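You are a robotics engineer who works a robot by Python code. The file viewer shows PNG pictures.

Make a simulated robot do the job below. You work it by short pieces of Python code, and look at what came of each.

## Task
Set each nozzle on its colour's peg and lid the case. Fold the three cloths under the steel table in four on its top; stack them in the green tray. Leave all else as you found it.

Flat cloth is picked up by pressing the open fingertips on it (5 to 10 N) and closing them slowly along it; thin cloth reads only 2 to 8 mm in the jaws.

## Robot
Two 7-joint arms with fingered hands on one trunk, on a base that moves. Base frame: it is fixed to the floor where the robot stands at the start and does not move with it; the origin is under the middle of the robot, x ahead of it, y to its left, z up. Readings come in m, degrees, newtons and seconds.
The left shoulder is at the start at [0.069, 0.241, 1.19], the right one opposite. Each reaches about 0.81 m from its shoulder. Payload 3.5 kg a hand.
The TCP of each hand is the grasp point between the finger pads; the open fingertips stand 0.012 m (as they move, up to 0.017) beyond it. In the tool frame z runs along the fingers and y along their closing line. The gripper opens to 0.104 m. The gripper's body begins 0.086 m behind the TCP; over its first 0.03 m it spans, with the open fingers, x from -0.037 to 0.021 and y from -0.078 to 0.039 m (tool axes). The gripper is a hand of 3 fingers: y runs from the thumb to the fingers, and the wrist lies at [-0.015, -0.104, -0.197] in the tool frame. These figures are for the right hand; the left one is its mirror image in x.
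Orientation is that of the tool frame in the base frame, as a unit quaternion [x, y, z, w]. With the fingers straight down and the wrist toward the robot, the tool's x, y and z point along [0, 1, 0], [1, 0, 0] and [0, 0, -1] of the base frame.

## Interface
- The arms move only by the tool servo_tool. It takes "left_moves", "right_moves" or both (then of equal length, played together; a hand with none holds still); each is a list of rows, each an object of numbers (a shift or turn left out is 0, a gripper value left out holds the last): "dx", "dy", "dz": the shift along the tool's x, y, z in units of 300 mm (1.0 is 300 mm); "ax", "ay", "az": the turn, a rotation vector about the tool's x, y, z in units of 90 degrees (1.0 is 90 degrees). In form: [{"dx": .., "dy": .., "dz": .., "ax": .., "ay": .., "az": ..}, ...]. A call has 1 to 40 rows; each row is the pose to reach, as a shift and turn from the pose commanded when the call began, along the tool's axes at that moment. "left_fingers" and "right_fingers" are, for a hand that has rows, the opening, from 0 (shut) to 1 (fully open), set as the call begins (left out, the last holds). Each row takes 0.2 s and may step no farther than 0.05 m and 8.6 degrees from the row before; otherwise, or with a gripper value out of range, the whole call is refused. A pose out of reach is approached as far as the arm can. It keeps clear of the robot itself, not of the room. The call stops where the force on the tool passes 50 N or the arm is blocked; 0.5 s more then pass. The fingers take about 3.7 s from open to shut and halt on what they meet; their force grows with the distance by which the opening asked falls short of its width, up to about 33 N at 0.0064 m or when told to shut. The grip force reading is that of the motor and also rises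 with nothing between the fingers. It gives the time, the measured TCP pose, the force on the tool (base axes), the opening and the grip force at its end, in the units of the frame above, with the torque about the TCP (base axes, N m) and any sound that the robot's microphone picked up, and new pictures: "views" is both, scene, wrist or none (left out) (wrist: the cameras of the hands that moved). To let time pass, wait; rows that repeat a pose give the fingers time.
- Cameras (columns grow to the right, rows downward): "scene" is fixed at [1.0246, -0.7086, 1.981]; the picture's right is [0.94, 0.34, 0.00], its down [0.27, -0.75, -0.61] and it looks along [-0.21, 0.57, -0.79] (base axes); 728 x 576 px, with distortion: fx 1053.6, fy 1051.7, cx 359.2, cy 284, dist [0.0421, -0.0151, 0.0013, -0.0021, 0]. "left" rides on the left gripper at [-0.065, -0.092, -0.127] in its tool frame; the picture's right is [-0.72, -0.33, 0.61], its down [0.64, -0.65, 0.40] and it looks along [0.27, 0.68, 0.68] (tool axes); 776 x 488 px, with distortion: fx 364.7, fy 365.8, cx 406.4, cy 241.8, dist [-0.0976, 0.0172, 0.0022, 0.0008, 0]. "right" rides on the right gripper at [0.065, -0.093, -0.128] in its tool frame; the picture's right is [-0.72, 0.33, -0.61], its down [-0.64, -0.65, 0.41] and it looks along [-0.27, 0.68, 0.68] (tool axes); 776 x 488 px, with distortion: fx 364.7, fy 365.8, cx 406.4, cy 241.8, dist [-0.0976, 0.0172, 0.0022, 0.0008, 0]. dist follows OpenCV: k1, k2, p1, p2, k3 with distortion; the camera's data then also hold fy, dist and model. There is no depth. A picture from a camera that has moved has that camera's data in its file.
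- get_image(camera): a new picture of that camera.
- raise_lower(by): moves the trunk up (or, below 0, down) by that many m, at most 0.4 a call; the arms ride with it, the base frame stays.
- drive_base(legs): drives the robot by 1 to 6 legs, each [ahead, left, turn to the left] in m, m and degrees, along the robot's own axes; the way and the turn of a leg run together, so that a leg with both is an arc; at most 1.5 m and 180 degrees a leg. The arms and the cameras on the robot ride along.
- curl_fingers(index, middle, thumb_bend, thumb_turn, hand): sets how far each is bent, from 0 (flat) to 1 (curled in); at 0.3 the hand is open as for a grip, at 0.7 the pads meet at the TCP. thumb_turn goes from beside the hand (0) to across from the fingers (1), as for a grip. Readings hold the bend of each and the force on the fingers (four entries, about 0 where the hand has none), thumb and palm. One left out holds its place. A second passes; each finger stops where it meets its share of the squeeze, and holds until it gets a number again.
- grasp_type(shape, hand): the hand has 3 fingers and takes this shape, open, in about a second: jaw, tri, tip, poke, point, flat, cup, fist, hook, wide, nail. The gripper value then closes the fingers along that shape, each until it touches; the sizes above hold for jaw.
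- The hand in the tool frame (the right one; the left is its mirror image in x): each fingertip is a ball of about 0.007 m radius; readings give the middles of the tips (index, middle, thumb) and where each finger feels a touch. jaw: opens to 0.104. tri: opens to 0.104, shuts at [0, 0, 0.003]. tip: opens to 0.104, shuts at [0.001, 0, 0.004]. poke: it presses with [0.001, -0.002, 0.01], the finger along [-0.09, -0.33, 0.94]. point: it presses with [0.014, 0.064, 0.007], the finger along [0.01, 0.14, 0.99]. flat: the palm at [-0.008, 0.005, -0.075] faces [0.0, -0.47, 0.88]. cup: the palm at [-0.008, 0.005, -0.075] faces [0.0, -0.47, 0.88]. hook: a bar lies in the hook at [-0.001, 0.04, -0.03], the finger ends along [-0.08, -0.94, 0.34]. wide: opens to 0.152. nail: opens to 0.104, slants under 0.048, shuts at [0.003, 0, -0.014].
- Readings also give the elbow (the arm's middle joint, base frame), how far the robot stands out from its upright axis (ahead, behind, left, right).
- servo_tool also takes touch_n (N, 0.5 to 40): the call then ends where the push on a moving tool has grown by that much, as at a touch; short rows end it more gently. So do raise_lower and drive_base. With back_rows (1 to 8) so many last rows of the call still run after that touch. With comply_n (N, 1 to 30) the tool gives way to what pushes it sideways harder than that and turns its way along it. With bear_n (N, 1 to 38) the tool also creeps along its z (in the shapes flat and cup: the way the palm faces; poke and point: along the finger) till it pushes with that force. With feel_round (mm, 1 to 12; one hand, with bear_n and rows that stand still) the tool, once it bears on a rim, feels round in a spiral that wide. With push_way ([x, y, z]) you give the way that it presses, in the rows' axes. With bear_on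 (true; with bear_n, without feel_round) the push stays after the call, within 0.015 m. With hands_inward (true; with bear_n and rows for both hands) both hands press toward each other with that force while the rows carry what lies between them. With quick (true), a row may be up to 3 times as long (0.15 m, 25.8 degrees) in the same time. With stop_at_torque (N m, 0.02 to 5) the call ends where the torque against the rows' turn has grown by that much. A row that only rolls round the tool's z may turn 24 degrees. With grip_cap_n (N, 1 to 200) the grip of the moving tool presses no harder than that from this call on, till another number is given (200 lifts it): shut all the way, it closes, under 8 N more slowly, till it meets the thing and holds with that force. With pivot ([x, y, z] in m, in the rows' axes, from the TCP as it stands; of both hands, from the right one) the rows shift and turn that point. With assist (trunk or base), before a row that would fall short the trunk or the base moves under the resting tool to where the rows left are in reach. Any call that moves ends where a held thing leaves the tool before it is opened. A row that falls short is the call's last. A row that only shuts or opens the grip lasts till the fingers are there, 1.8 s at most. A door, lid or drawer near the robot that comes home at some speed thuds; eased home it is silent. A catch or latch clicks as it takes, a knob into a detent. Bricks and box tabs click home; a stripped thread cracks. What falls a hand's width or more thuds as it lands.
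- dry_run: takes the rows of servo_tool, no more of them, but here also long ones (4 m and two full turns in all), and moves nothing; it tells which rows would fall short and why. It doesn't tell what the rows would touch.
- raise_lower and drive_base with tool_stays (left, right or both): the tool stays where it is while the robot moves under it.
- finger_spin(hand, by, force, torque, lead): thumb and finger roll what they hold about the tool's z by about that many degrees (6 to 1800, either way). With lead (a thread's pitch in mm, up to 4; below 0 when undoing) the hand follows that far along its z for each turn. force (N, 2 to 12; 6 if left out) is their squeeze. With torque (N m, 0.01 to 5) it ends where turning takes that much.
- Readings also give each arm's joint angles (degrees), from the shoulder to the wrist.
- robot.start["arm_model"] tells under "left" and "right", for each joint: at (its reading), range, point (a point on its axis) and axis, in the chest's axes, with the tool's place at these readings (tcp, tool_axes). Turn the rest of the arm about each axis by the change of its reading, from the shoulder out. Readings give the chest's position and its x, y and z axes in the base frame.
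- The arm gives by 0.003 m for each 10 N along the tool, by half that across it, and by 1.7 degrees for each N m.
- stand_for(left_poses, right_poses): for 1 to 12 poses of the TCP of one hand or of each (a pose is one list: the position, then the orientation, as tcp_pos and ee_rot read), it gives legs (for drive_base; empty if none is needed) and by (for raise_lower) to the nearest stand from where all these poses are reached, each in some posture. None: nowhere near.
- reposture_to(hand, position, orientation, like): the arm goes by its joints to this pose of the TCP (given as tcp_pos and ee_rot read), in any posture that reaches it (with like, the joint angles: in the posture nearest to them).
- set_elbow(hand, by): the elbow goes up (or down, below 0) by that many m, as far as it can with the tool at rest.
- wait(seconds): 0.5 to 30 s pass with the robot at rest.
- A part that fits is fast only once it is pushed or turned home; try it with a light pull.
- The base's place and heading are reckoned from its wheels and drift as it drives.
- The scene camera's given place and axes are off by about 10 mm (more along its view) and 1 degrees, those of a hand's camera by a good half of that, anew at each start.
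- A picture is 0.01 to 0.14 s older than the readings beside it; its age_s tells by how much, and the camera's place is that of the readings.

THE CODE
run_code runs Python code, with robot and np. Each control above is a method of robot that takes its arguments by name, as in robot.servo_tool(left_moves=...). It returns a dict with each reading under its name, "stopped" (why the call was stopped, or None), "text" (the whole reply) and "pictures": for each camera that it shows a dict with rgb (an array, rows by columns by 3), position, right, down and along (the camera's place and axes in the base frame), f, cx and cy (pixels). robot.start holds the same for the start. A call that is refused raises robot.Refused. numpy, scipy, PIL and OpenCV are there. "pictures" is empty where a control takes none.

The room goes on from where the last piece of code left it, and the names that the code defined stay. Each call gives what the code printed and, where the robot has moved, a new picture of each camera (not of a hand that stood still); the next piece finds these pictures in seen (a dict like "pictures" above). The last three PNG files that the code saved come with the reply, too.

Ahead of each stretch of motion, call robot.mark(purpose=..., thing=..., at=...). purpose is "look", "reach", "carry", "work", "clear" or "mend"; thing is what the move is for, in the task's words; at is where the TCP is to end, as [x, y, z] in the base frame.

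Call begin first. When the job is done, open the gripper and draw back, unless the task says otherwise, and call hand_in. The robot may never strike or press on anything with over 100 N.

Request:
begin()

```text
The code runs in /workdir/runs/start0.
t: 0.0
left_tcp_pos: [0.3664, 0.3095, 0.881]
left_ee_rot: [0.707, 0.707, 0.001, -0.001]
left_contact_force: [0.0, 0.0, 0.0]
left_ft_torque: [0.0, 0.0, 0.0]
left_finger_gap: 0.1037
left_grasp_force: 0.0
left_shape: jaw
left_bend: [0.3, 0.3, 0.3, 0.97]
left_finger forces: [0.0, 0.0, 0.0, 0.1, 0.0, 0.0]
left_fingertips: [[-0.0063, 0.0582, 0.0033], [0.011, 0.0585, 0.0044], [-0.0002, -0.0585, 0.0013]]
left_joint angles: [-7.7, 37.6, 8.5, 143.4, 28.9, -87.1, 24.8]
left_elbow: [0.033, 0.428, 0.955]
right_tcp_pos: [0.4721, -0.0727, 0.8342]
right_ee_rot: [0.707, 0.707, -0.001, 0.001]
right_contact_force: [0.0, 0.0, 0.0]
right_ft_torque: [0.0, 0.0, 0.0]
right_finger_gap: 0.1037
right_grasp_force: 0.1
right_shape: jaw
right_bend: [0.3, 0.3, 0.3, 0.97]
right_finger forces: [0.1, 0.0, 0.0, 0.0, 0.0, 0.0]
right_fingertips: [[0.0053, 0.0579, 0.0028], [-0.0115, 0.0591, 0.0042], [-0.0002, -0.0584, 0.0031]]
right_joint angles: [27.4, 9.1, -39.9, 112.4, -4.5, -93.2, 40.2]
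right_elbow: [0.191, -0.27, 0.914]
trunk travel left (down, up): [-0.287, 0.467]
robot x, y, heading: [-0.0022, -0.0017, 0.0]
stands out: [0.55, 0.24, 0.5, 0.34]
chest position: [0.0497, 0.0, 1.193]
chest axes: [[0.9904, 0.0, -0.1379], [0.0, 1.0, 0.0], [0.1379, 0.0, 0.9904]]
at 0 s; pictures: scene, right, left
```

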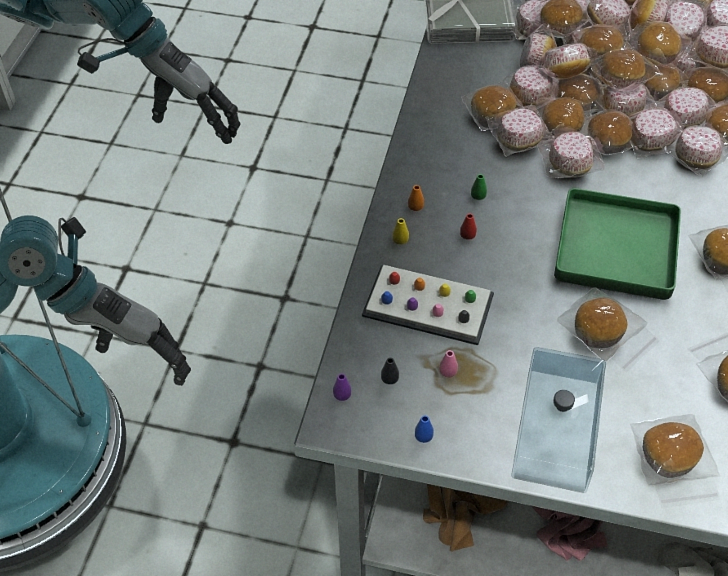

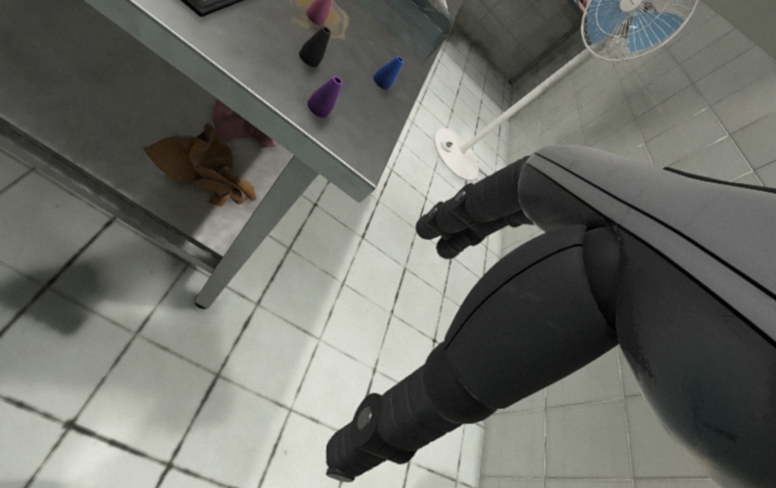

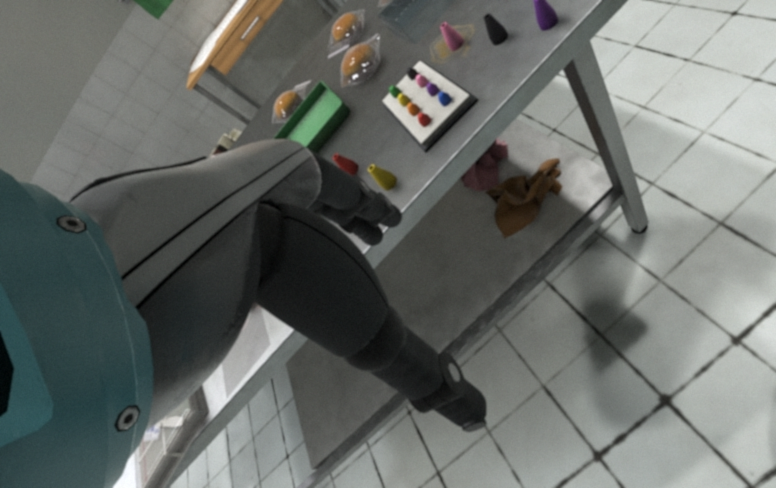

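```python
import numpy as np, cv2, json, time
from PIL import Image
S=robot.start
print(S.keys())
for k,v in S['pictures'].items():
    print(k,{kk:(vv if kk!='rgb' else vv.shape) for kk,vv in v.items()})
print(json.dumps(S['arm_model'],default=lambda o:np.array(o).tolist()))
sc=S['pictures']['scene']['rgb']
Image.fromarray(sc).resize((1456,1152),Image.LANCZOS).save('scene2x.png')
Image.fromarray(sc[150:480,290:620]).resize((1320,1320),Image.LANCZOS).save('scene_z.png')
Image.fromarray(sc[430:576,320:728]).resize((1632,584),Image.LANCZOS).save('scene_z2.png')
```

```text
dict_keys(['stopped', 'text', 't', 'left_tcp_pos', 'left_ee_rot', 'left_contact_force', 'left_ft_torque', 'left_finger_gap', 'left_grasp_force', 'left_shape', 'left_bend', 'left_finger forces', 'left_fingertips', 'left_joint angles', 'left_elbow', 'right_tcp_pos', 'right_ee_rot', 'right_contact_force', 'right_ft_torque', 'right_finger_gap', 'right_grasp_force', 'right_shape', 'right_bend', 'right_finger forces', 'right_fingertips', 'right_joint angles', 'right_elbow', 'trunk travel left (down, up)', 'robot x, y, heading', 'stands out', 'chest position', 'chest axes', 'pictures', 'arm_model'])
scene {'position': array([ 1.0246, -0.7086,  1.981 ]), 'right': array([0.9413, 0.3376, 0.    ]), 'down': array([ 0.2681, -0.7475, -0.6078]), 'along': array([-0.2052,  0.5721, -0.7941]), 'f': 1053.6, 'cx': 359.2, 'cy': 284.0, 'fy': 1051.7, 'dist': array([ 0.0421, -0.0151,  0.0013, -0.0021,  0.    ]), 'model': 'radial', 'age_s': 0.092, 'rgb': (576, 728, 3)}
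right {'position': array([ 0.3803, -0.0073,  0.9612]), 'right': array([ 0.3254, -0.7177,  0.6157]), 'down': array([-0.6512, -0.6422, -0.4044]), 'along': array([ 0.6857, -0.2693, -0.6763]), 'f': 364.7, 'cx': 406.4, 'cy': 241.8, 'fy': 365.8, 'dist': array([-0.0976,  0.0172,  0.0022,  0.0008,  0.    ]), 'model': 'radial', 'age_s': 0.088, 'rgb': (488, 776, 3)}
left {'position': array([0.2744, 0.2451, 1.0082]), 'right': array([-0.3244, -0.7196, -0.6139]), 'down': array([-0.6527,  0.64  , -0.4053]), 'along': array([ 0.6847,  0.2692, -0.6773]), 'f': 364.7, 'cx': 406.4, 'cy': 241.8, 'fy': 365.8, 'dist': array([-0.0976,  0.0172,  0.0022,  0.0008,  0.    ]), 'model': 'radial', 'age_s': 0.107, 'rgb': (488, 776, 3)}
{"left": {"at": [-7.74, 37.56, 8.53, 143.35, 28.88, -87.1, 24.8], "range": [[-66.0, 170.0], [-23.0, 147.0], [-147.0, 147.0], [2.0, 144.0], [-164.0, 164.0], [-115.0, 115.0], [-172.0, 172.0]], "point": [[0.02, 0.1735, 0.0], [0.02, 0.2405, 0.0], [0.0103, 0.2957, -0.0711], [0.0163, 0.4277, -0.2382], [0.0977, 0.4036, -0.1988], [0.2261, 0.3243, -0.0844], [0.2649, 0.3243, -0.1233]], "axis": [[0.0, -1.0, 0.0], [0.9909, 0.0, -0.1346], [0.1067, -0.6095, 0.7855], [0.0658, -0.784, -0.6173], [-0.6778, 0.4189, -0.6043], [-0.2961, -0.9078, -0.2972], [-0.7064, -0.0013, 0.7078]], "slides": [false, false, false, false, false, false, false], "tcp": [0.3568, 0.3095, -0.2654], "tool_axes": [[-0.0009, 1.0, 0.001], [0.9904, 0.0007, 0.1382], [0.1382, 0.0011, -0.9904]]}, "right": {"at": [27.43, 9.14, -39.89, 112.45, -4.45, -93.23, 40.25], "range": [[-66.0, 170.0], [-23.0, 147.0], [-147.0, 147.0], [2.0, 144.0], [-164.0, 164.0], [-115.0, 115.0], [-172.0, 172.0]], "point": [[0.02, -0.1735, 0.0], [0.02, -0.2405, 0.0], [0.0612, -0.2549, -0.0793], [0.1781, -0.2702, -0.2567], [0.2426, -0.21, -0.2257],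 [0.3371, -0.0877, -0.1163], [0.376, -0.0877, -0.1552]], "axis": [[0.0, -1.0, 0.0], [-0.8876, 0.0, -0.4606], [0.4548, -0.1588, -0.8763], [0.5131, -0.7576, 0.4035], [0.4992, 0.6458, 0.5777], [0.4574, -0.7626, 0.4574], [0.7067, -0.0005, -0.7075]], "slides": [false, false, false, false, false, false, false], "tcp": [0.4679, -0.0727, -0.2972], "tool_axes": [[-0.0003, 1.0, -0.001], [0.9903, 0.0005, 0.1386], [0.1386, -0.001, -0.9903]]}}
at 0 s; pictures: scene2x.png, scene_z.png, scene_z2.png
```

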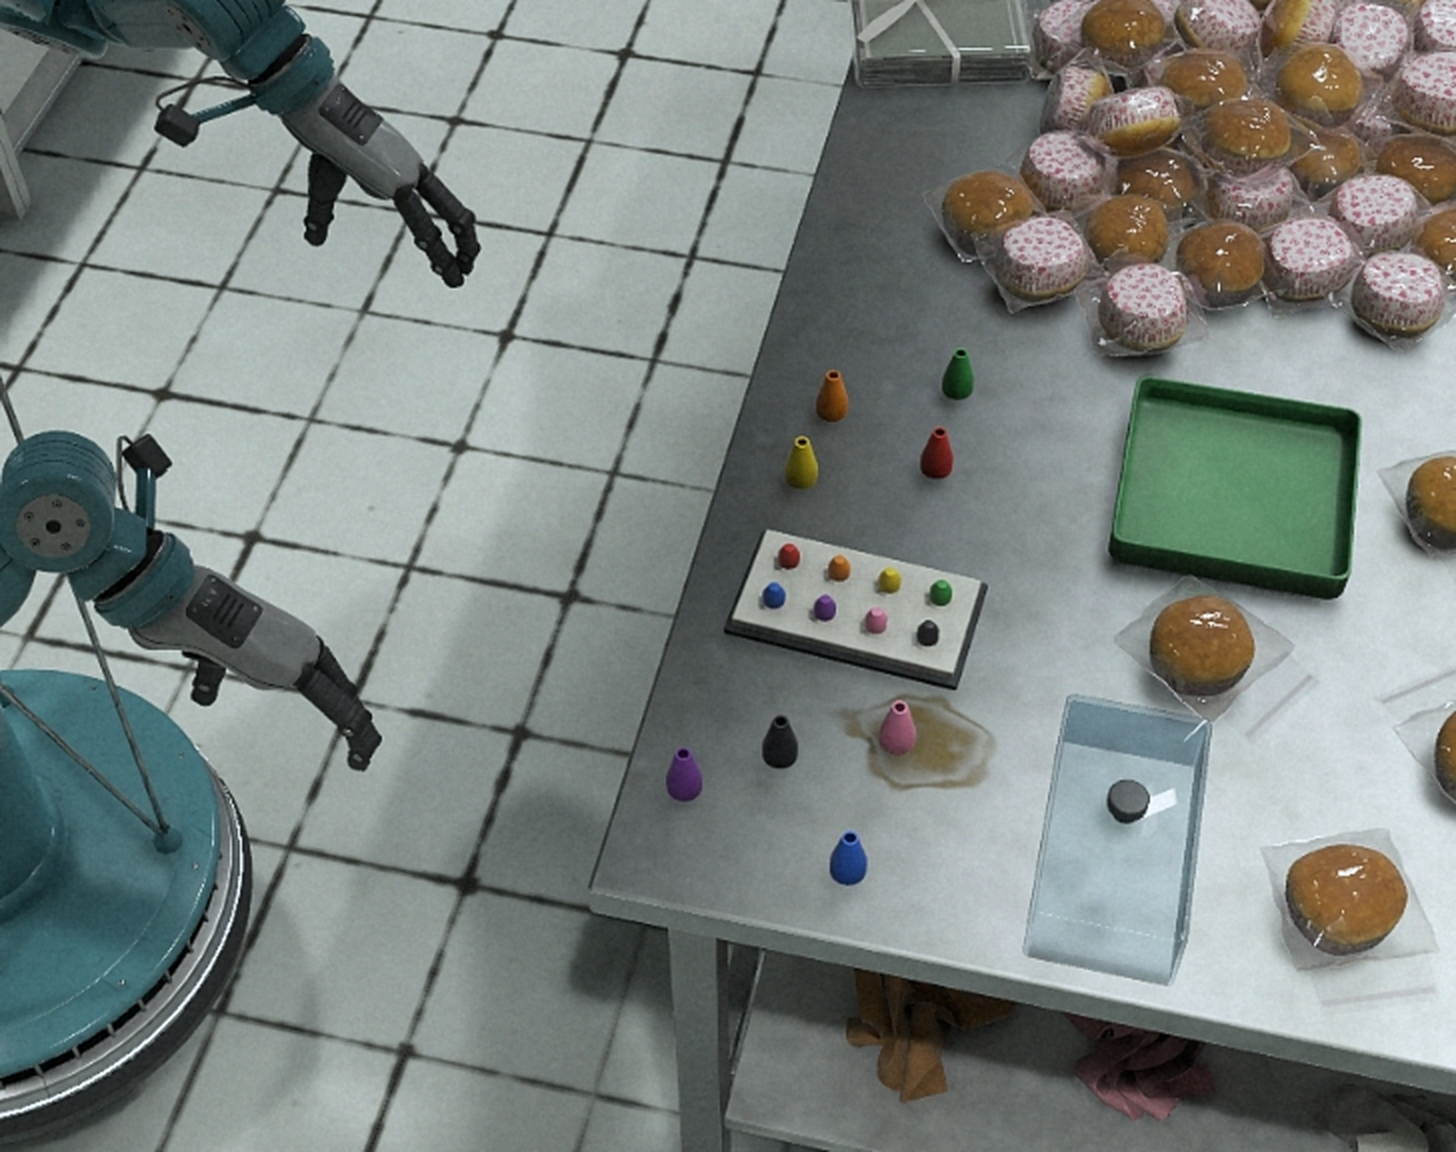

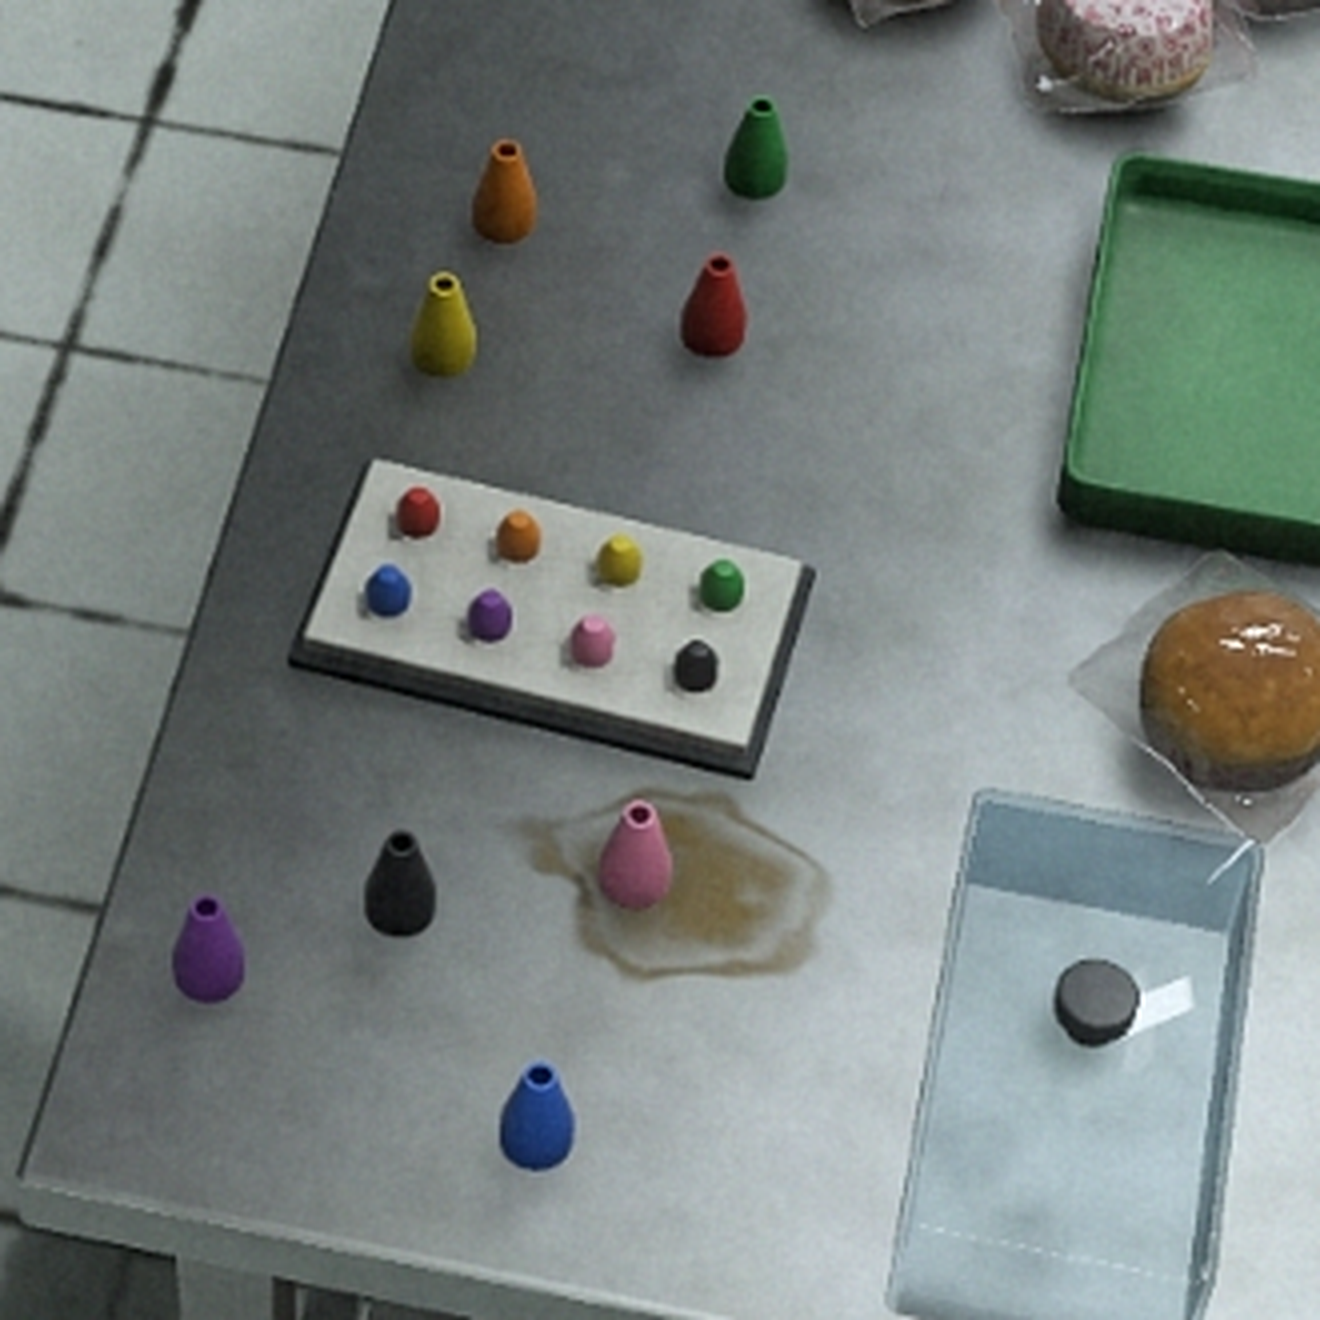

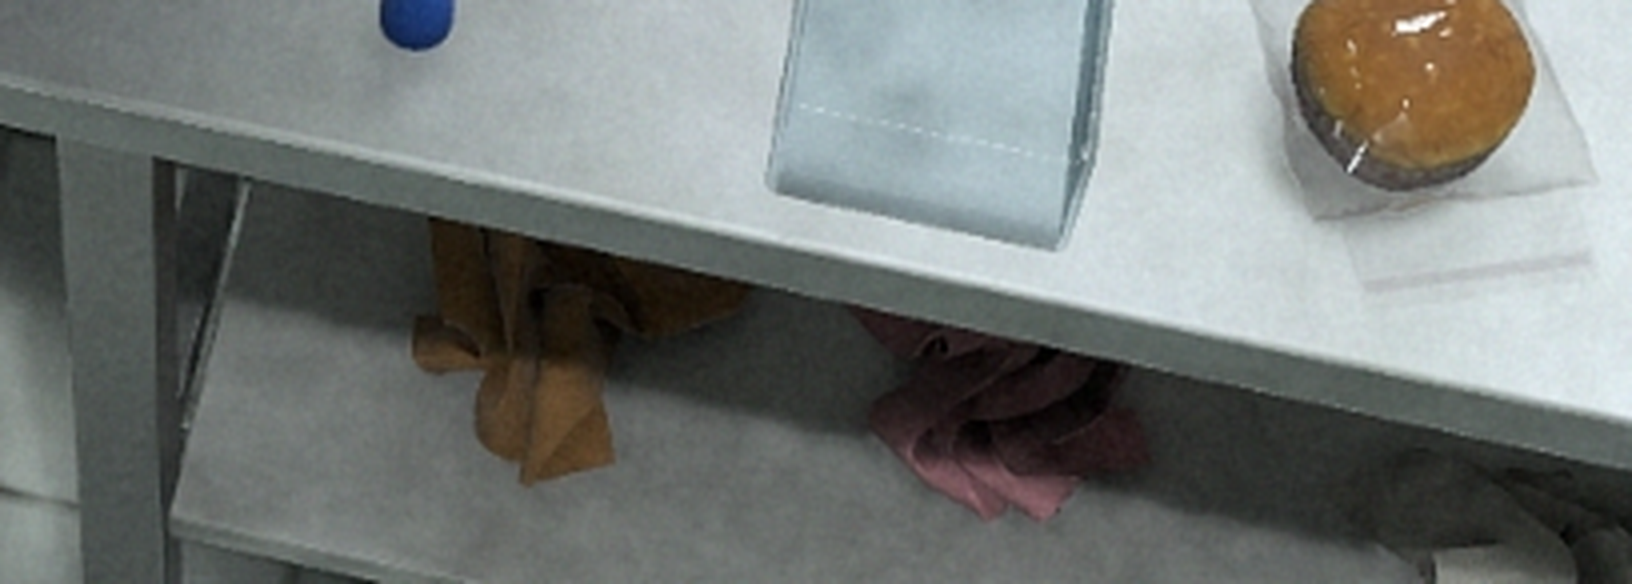

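```python
from scipy.spatial.transform import Rotation as Rot
from scipy.optimize import least_squares
np.set_printoptions(precision=4,suppress=True,linewidth=160)
def Kof(c): return np.array([[c['f'],0,c['cx']],[0,c['fy'],c['cy']],[0,0,1.]])
def Rc(c): return np.array([c['right'],c['down'],c['along']],float).T
def ray(c,uv):
    p=cv2.undistortPointsIter(np.array([[uv]],float),Kof(c),np.array(c['dist'],float),None,None,(3,100,1e-9))[0,0]
    d=Rc(c)@np.array([p[0],p[1],1.]); return np.array(c['position'],float),d/np.linalg.norm(d)
def proj(c,P):
    P=np.atleast_2d(np.array(P,float)); q=(P-c['position'])@Rc(c)
    x=q[:,0]/q[:,2];y=q[:,1]/q[:,2];k1,k2,p1,p2,k3=c['dist'];r2=x*x+y*y
    f=1+k1*r2+k2*r2*r2+k3*r2**3
    xd=x*f+2*p1*x*y+p2*(r2+2*x*x); yd=y*f+p1*(r2+2*y*y)+2*p2*x*y
    return np.stack([c['f']*xd+c['cx'],c['fy']*yd+c['cy']],1)
def onz(c,uv,z):
    o,d=ray(c,uv); return o+d*(z-o[2])/d[2]
def tri(obs):
    A=np.zeros((3,3));b=np.zeros(3);rs=[ray(c,uv) for c,uv in obs]
    for o,d in rs:
        M=np.eye(3)-np.outer(d,d);A+=M;b+=M@o
    p=np.linalg.solve(A,b)
    return p,[round(float(np.linalg.norm(np.cross(p-o,d))),4) for o,d in rs]
def crop(c,x0,y0,x1,y1,s,name,gamma=1.0,grid=20,pts=None):
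    im=c['rgb'] if isinstance(c,dict) else c
    x0=max(0,int(x0));y0=max(0,int(y0));x1=min(im.shape[1],int(x1));y1=min(im.shape[0],int(y1))
    a=im[y0:y1,x0:x1]
    if gamma!=1: a=(255*(a/255.)**gamma).astype(np.uint8)
    a=cv2.resize(a,None,fx=s,fy=s,interpolation=cv2.INTER_CUBIC)
    if grid:
        for x in range((x0//grid+1)*grid,x1,grid):
            X=int((x-x0+.5)*s); cv2.line(a,(X,0),(X,8),(255,255,0),1); cv2.putText(a,str(x),(X-12,20),0,.4,(255,255,0),1)
        for y in range((y0//grid+1)*grid,y1,grid):
            Y=int((y-y0+.5)*s); cv2.line(a,(0,Y),(8,Y),(255,255,0),1); cv2.putText(a,str(y),(10,Y+4),0,.4,(255,255,0),1)
    if pts is not None:
        for p in pts:
            cv2.circle(a,(int((p[0]-x0+.5)*s),int((p[1]-y0+.5)*s)),2,(0,255,255),-1)
    Image.fromarray(a).save(name)
P0=S['pictures']
crop(P0['right'],120,0,480,320,4,'r.png',0.7)
crop(P0['left'],260,0,680,260,3.5,'l.png',0.7)
```

```text
at 0 s; pictures: r.png, l.png
```

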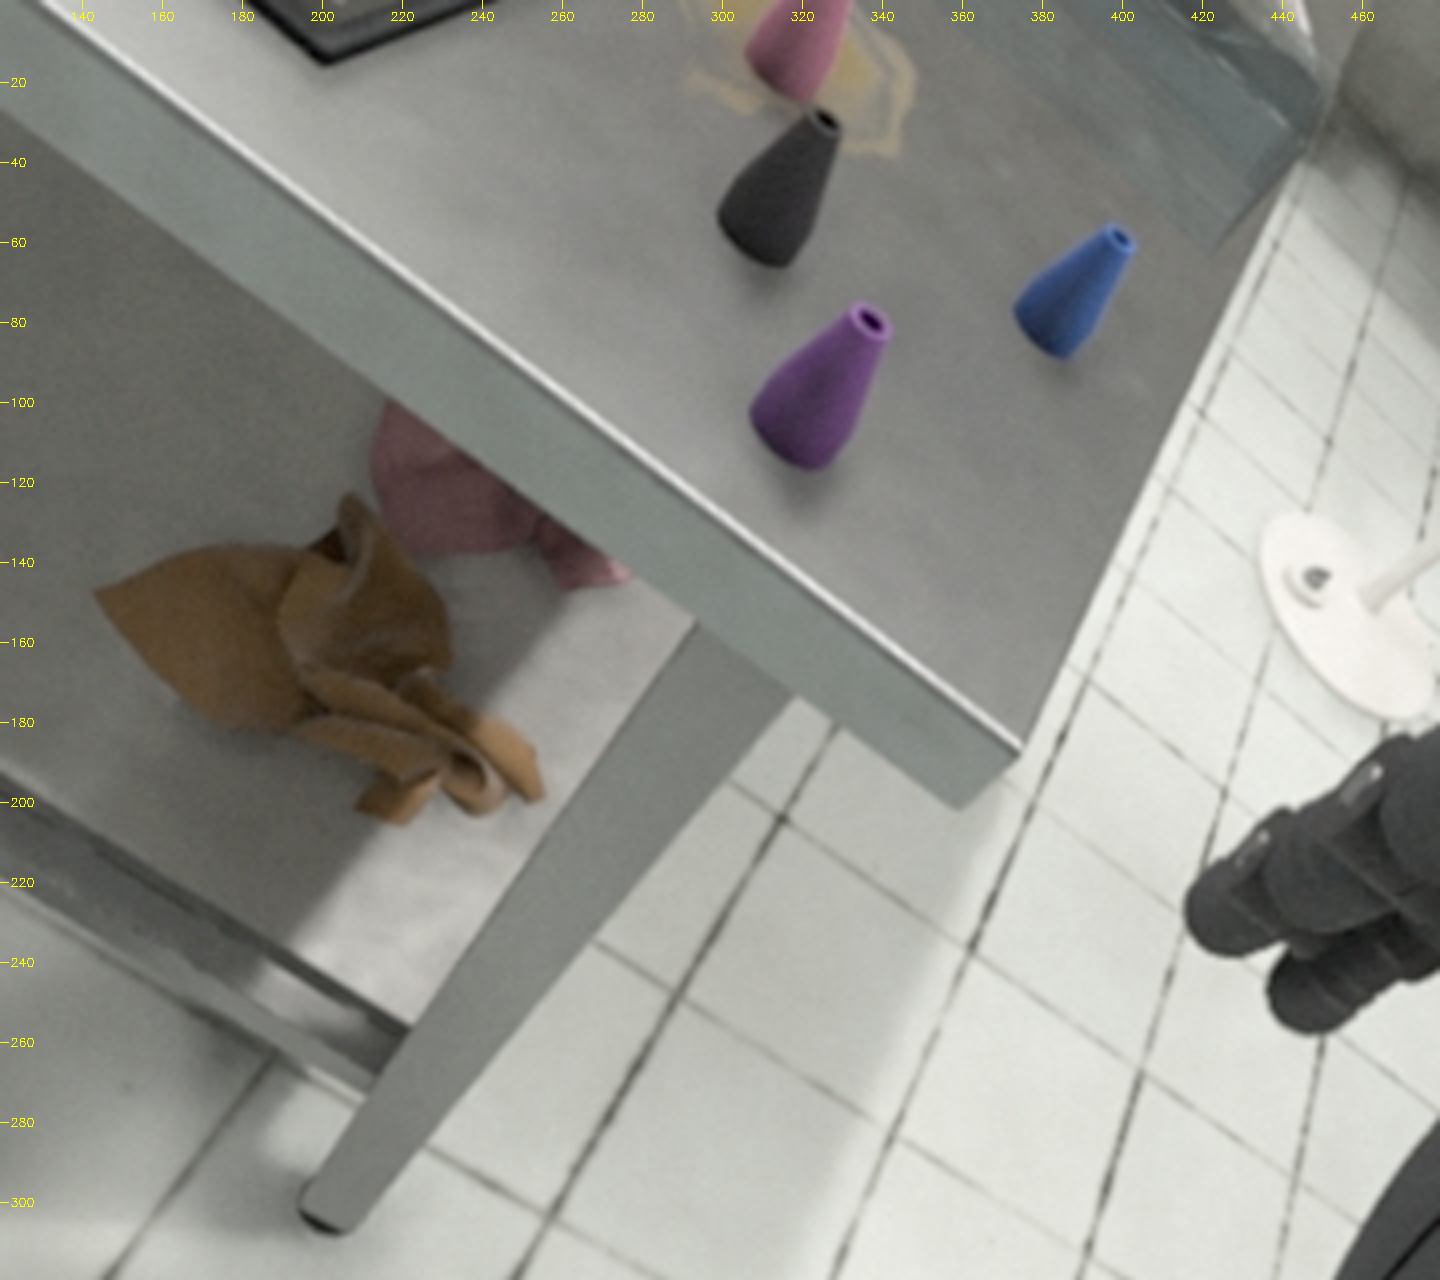

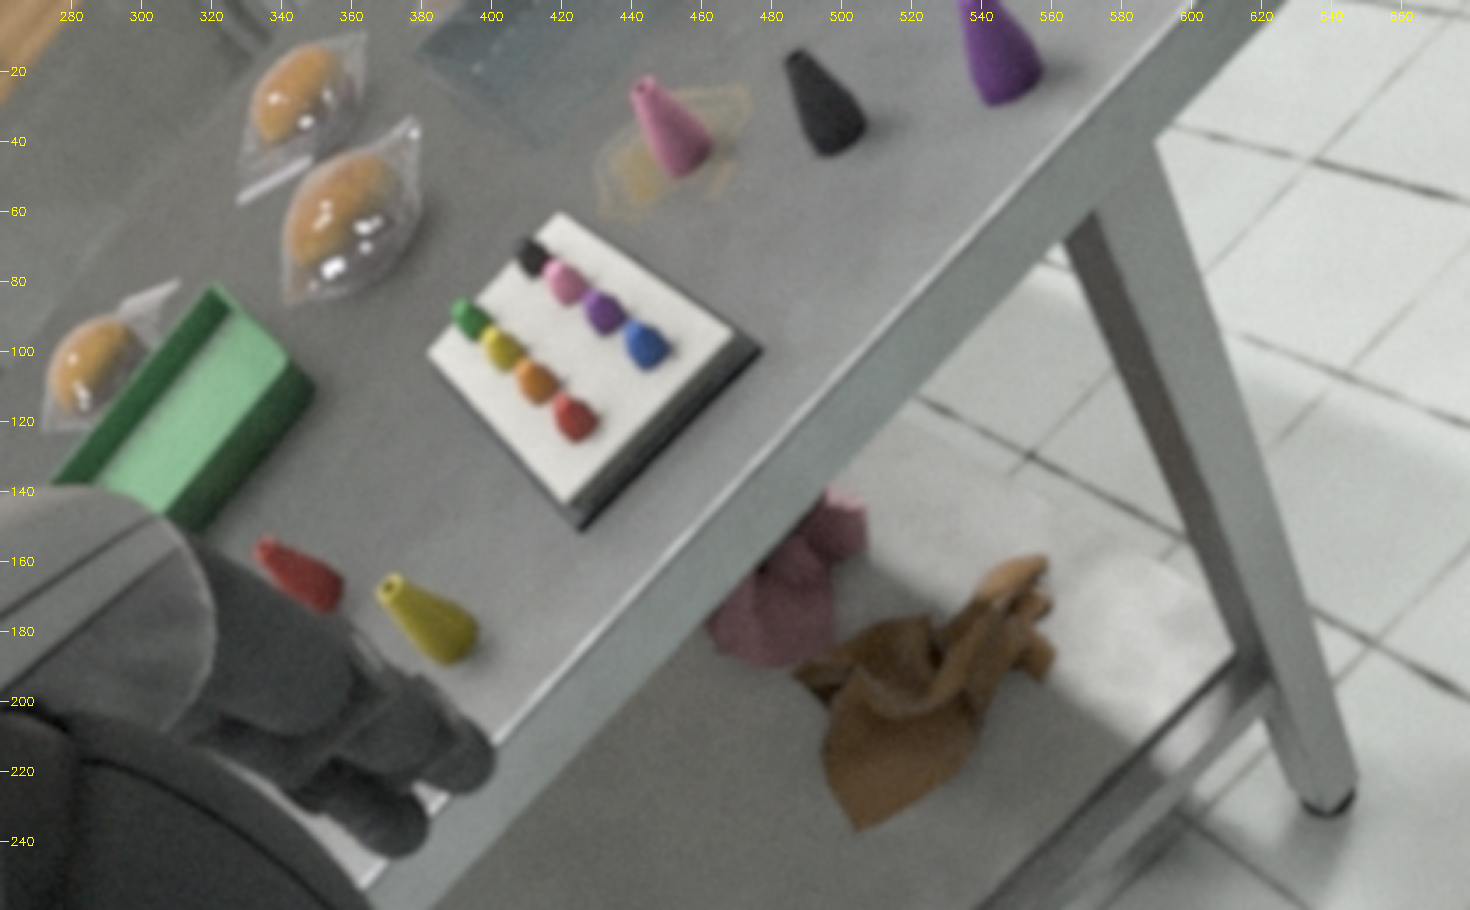

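```python
def z4(X,Y,x0,y0,s): return (x0+(X+.5)/s-.5,y0+(Y+.5)/s-.5)
sS=lambda X,Y:z4(X,Y,290,150,4); sR=lambda X,Y:z4(X,Y,120,0,4); sL=lambda X,Y:z4(X,Y,260,0,3.5)
obs={'orange':{'scene':sS(507,150)},'green':{'scene':sS(762,105)},
'yellow':{'scene':sS(444,284),'left':sL(390,588)},'red':{'scene':sS(720,264),'left':sL(266,548)},
'pink':{'scene':sS(639,814),'left':sL(642,88)},'black':{'scene':sS(401,843),'left':sL(795,60),'right':sR(826,120)},
'purple':{'scene':sS(206,907),'right':sR(871,321)},'blue':{'scene':sS(540,1075),'right':sR(1119,238)},
'tcorner':{'scene':sS(20,1178),'right':sR(1022,748)},
'c_red':{'scene':sS(373,461),'left':sL(566,503)},'c_blue':{'scene':sS(304,638),'left':sL(730,332)},
'c_black':{'scene':sS(748,746),'left':sL(560,211)},'c_green':{'scene':sS(803,564),'left':sL(427,353)},
'cb_blue':{'scene':sS(290,664),'left':sL(762,350),'right':sR(326,66)},
'clothtip':{'left':sL(858,831),'right':sR(95,595)},
'clothtip2':{'left':sL(1045,560),'right':sR(543,797),'scene':z4(526,486,320,430,4)},
'foot':{'left':sL(1330,805),'right':sR(325,1220)},
}
for k,o in obs.items():
    if len(o)>1: print(k,*tri([(P0[c],uv) for c,uv in o.items()]))
```

```text
yellow [0.7187 0.3486 0.7229] [0.0078, 0.0078]
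red [0.8183 0.3949 0.7246] [0.0084, 0.0084]
pink [0.8658 0.1269 0.7287] [0.0062, 0.0062]
black [0.7858 0.0942 0.728 ] [0.0119, 0.0044, 0.0133]
purple [0.7312 0.0465 0.7217] [0.0097, 0.0097]
blue [0.8636 0.0196 0.7262] [0.0104, 0.0104]
tcorner [ 0.6994 -0.0586  0.6758] [0.0052, 0.0052]
c_red [0.7156 0.274  0.695 ] [0.0069, 0.0069]
c_blue [0.72   0.1811 0.6975] [0.0061, 0.0061]
c_black [0.8913 0.1878 0.7018] [0.0065, 0.0065]
c_green [0.8875 0.281  0.6997] [0.0089, 0.0089]
cb_blue [0.7088 0.1855 0.6857] [0.014, 0.007, 0.0164]
clothtip [0.7961 0.2999 0.2725] [0.0078, 0.0078]
clothtip2 [0.922  0.0748 0.206 ] [0.0111, 0.0147, 0.0105]
foot [0.7135 0.0281 0.0259] [0.0122, 0.0122]
at 0 s; pictures: none, as the robot has not moved
```

```python
def adj(c,p):
    # p: 3 shift (camera axes), 3 rot (camera axes)
    d=dict(c); R=Rc(c); U,_,Vt=np.linalg.svd(R); R=U@Vt
    d['position']=np.array(c['position'])+R@p[:3]; R2=R@Rot.from_rotvec(p[3:]).as_matrix()
    d['right'],d['down'],d['along']=R2.T; return d
names=[k for k in obs if len(obs[k])>1 and not k.startswith('cloth')]
X0=np.array([tri([(P0[c],uv) for c,uv in obs[k].items()])[0] for k in names])
cams=['scene','left','right']
def res(x):
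    cp={c:adj(P0[c],x[6*i:6*i+6]) for i,c in enumerate(cams)}
    X=x[18:].reshape(-1,3); r=[]
    for k,p in zip(names,X):
        for c,uv in obs[k].items(): r+=list((proj(cp[c],p)[0]-uv)/(0.6 if k!='foot' else 2))
    r+=list(x[:3]/[.007,.007,.012])+list(x[3:6]/.012)
    for i in (1,2): r+=list(x[6*i:6*i+3]/.004)+list(x[6*i+3:6*i+6]/.007)
    z=np.array([X[names.index(k),2] for k in ['yellow','red','pink','black','purple','blue']]); r+=list((z-z.mean())/.0005)
    z=np.array([X[names.index(k),2] for k in ['c_red','c_blue','c_black','c_green']]); r+=list((z-z.mean())/.0005)
    r.append((X[names.index('foot'),2]-0.005)/.006)
    return np.array(r)
sol=least_squares(res,np.r_[np.zeros(18),X0.ravel()])
print(sol.cost); print(sol.x[:18].reshape(3,6))
for k,p in zip(names,sol.x[18:].reshape(-1,3)): print(k,p)
CAL={c:sol.x[6*i:6*i+6].copy() for i,c in enumerate(cams)}
def topdown(c,z,xr,yr,res_=0.001,name='td.png',gamma=1.0,step=0.05,ret=False):
    # picture: right = +x, up = +y
    xs=np.arange(xr[0],xr[1],res_); ys=np.arange(yr[1],yr[0],-res_)
    XX,YY=np.meshgrid(xs,ys); P=np.stack([XX.ravel(),YY.ravel(),np.full(XX.size,z)],1)
    uv=proj(c,P).astype(np.float32)
    q=(P-c['position'])@Rc(c); bad=(q[:,2]<0.01)|((q[:,0]**2+q[:,1]**2)>2.2*q[:,2]**2); uv[bad]=-10
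    a=cv2.remap(c['rgb'],uv[:,0].reshape(XX.shape),uv[:,1].reshape(XX.shape),cv2.INTER_CUBIC)
    if gamma!=1: a=(255*(a/255.)**gamma).astype(np.uint8)
    if ret: return a
    for x in np.arange(np.ceil(xr[0]/step)*step,xr[1],step):
        X=int(round((x-xr[0])/res_)); cv2.putText(a,'%.2f'%x,(X-15,14),0,.4,(255,255,0),1)
        for y in np.arange(np.ceil(yr[0]/step)*step,yr[1],step):
            Y=int(round((yr[1]-y)/res_)); cv2.drawMarker(a,(X,Y),(255,255,0),cv2.MARKER_CROSS,5,1)
    for y in np.arange(np.ceil(yr[0]/step)*step,yr[1],step):
        Y=int(round((yr[1]-y)/res_)); cv2.putText(a,'%.2f'%y,(2,Y+4),0,.4,(255,255,0),1)
    if name: Image.fromarray(a).save(name)
    return a
SC=adj(P0['scene'],CAL['scene'])
topdown(SC,0.68,(0.55,1.35),(-0.15,0.95),0.0008,'td.png');
topdown(SC,0.24,(0.6,1.5),(-0.15,0.45),0.0008,'td2.png',0.7);
```

```text
12.758318110967654
[[ 0.     -0.0041  0.0074  0.0144 -0.0114 -0.0008]
 [-0.0016  0.0017 -0.0071 -0.0042  0.005   0.0025]
 [ 0.0001 -0.0007  0.008  -0.0021  0.0023  0.0076]]
yellow [0.6937 0.35   0.7421]
red [0.7924 0.3961 0.7421]
pink [0.8399 0.1354 0.7422]
black [0.7644 0.0956 0.742 ]
purple [0.7094 0.0462 0.7422]
blue [0.8399 0.0217 0.7422]
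tcorner [ 0.6777 -0.053   0.6993]
c_red [0.6899 0.2775 0.7155]
c_blue [0.6947 0.188  0.7158]
c_black [0.8647 0.1949 0.716 ]
c_green [0.8605 0.2854 0.7158]
cb_blue [0.69   0.1837 0.7024]
foot [0.7194 0.0249 0.0046]
at 0 s; pictures: td.png, td2.png
```

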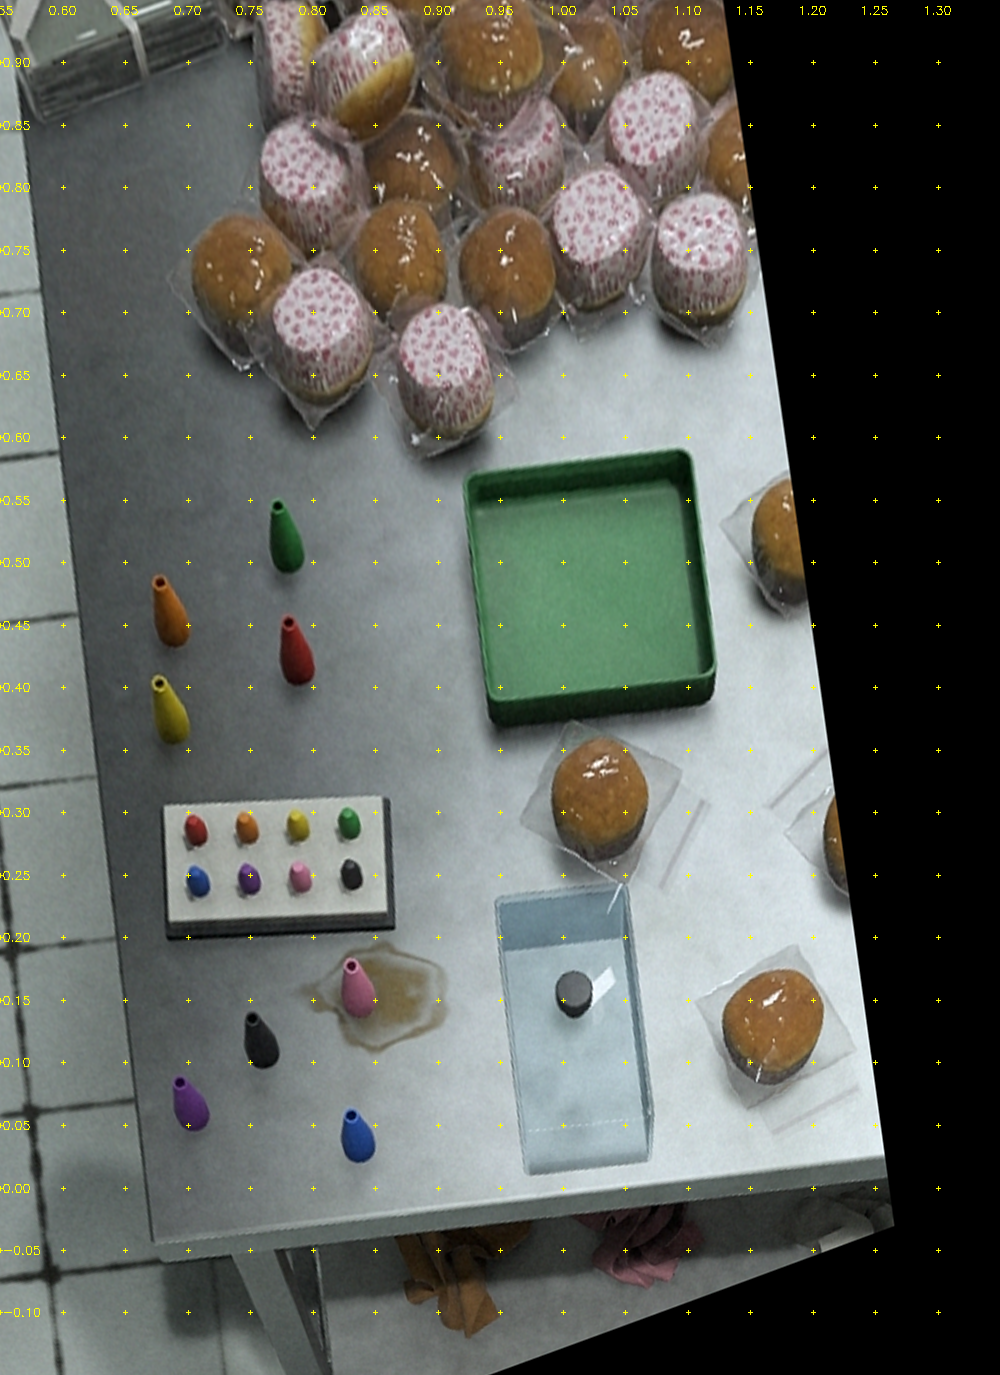

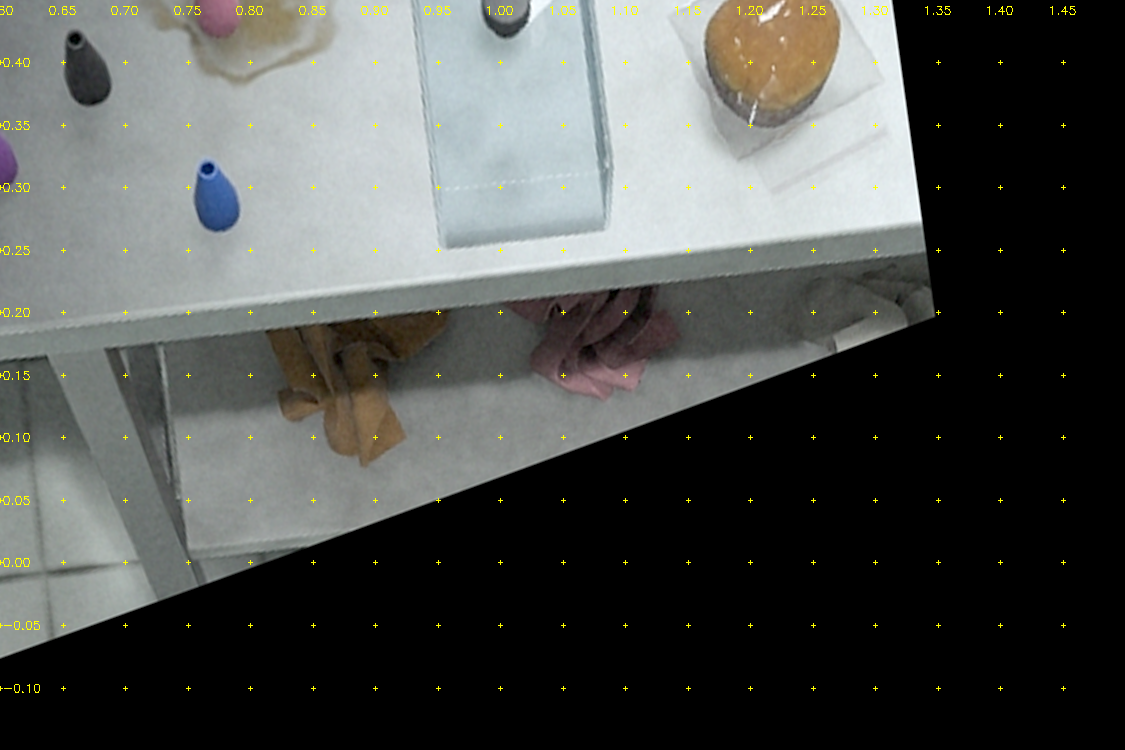

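```python
def getim(cam,n=1):
    ims=[robot.get_image(camera=cam) for _ in range(n)]
    cs=[i['pictures'][cam] for i in ims]
    c=dict(cs[-1]); c['rgb']=np.clip(np.mean([x['rgb'].astype(float) for x in cs],0)+.5,0,255).astype(np.uint8); return c
r=robot.get_image(camera='scene'); print(r.keys(), r['text'])
REF={c:getim(c,6) for c in cams}
def Rdown(yaw,tilt=0):
    # fingers down, closing line (thumb->fingers) along yaw
    R=np.array([[0,1,0],[1,0,0],[0,0,-1.]]).T
    return Rot.from_euler('z',yaw,degrees=True).as_matrix()@Rot.from_euler('y',-tilt,degrees=True).as_matrix()@R
def pose(p,R): return list(map(float,p))+list(map(float,Rot.from_matrix(R).as_quat()))
L=[pose([.69,.35,.72],Rdown(0)),pose([.78,.48,.72],Rdown(0)),pose([.84,.26,.74],Rdown(-10)),pose([.71,.255,.74],Rdown(-10))]
Rr=[pose([.71,.045,.72],Rdown(0)),pose([.84,.215,.74],Rdown(10)),pose([.71,.21,.74],Rdown(10)),pose([1.01,.09,.77],Rdown(-30)),pose([.78,.235,.78],Rdown(55))]
r=robot.stand_for(left_poses=L,right_poses=Rr); print(r['text'])
crop(REF['scene'],490,330,630,500,8,'lid.png')
crop(REF['scene'],350,250,510,350,9,'case.png')
```

```text
dict_keys(['stopped', 'text', 'taken', 'pictures']) taken
legs: [[0.375, 0.15, 0.0], [0.0, 0.0, 15.0]]
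by: 0.0
at 0 s; pictures: scene, lid.png, case.png
```

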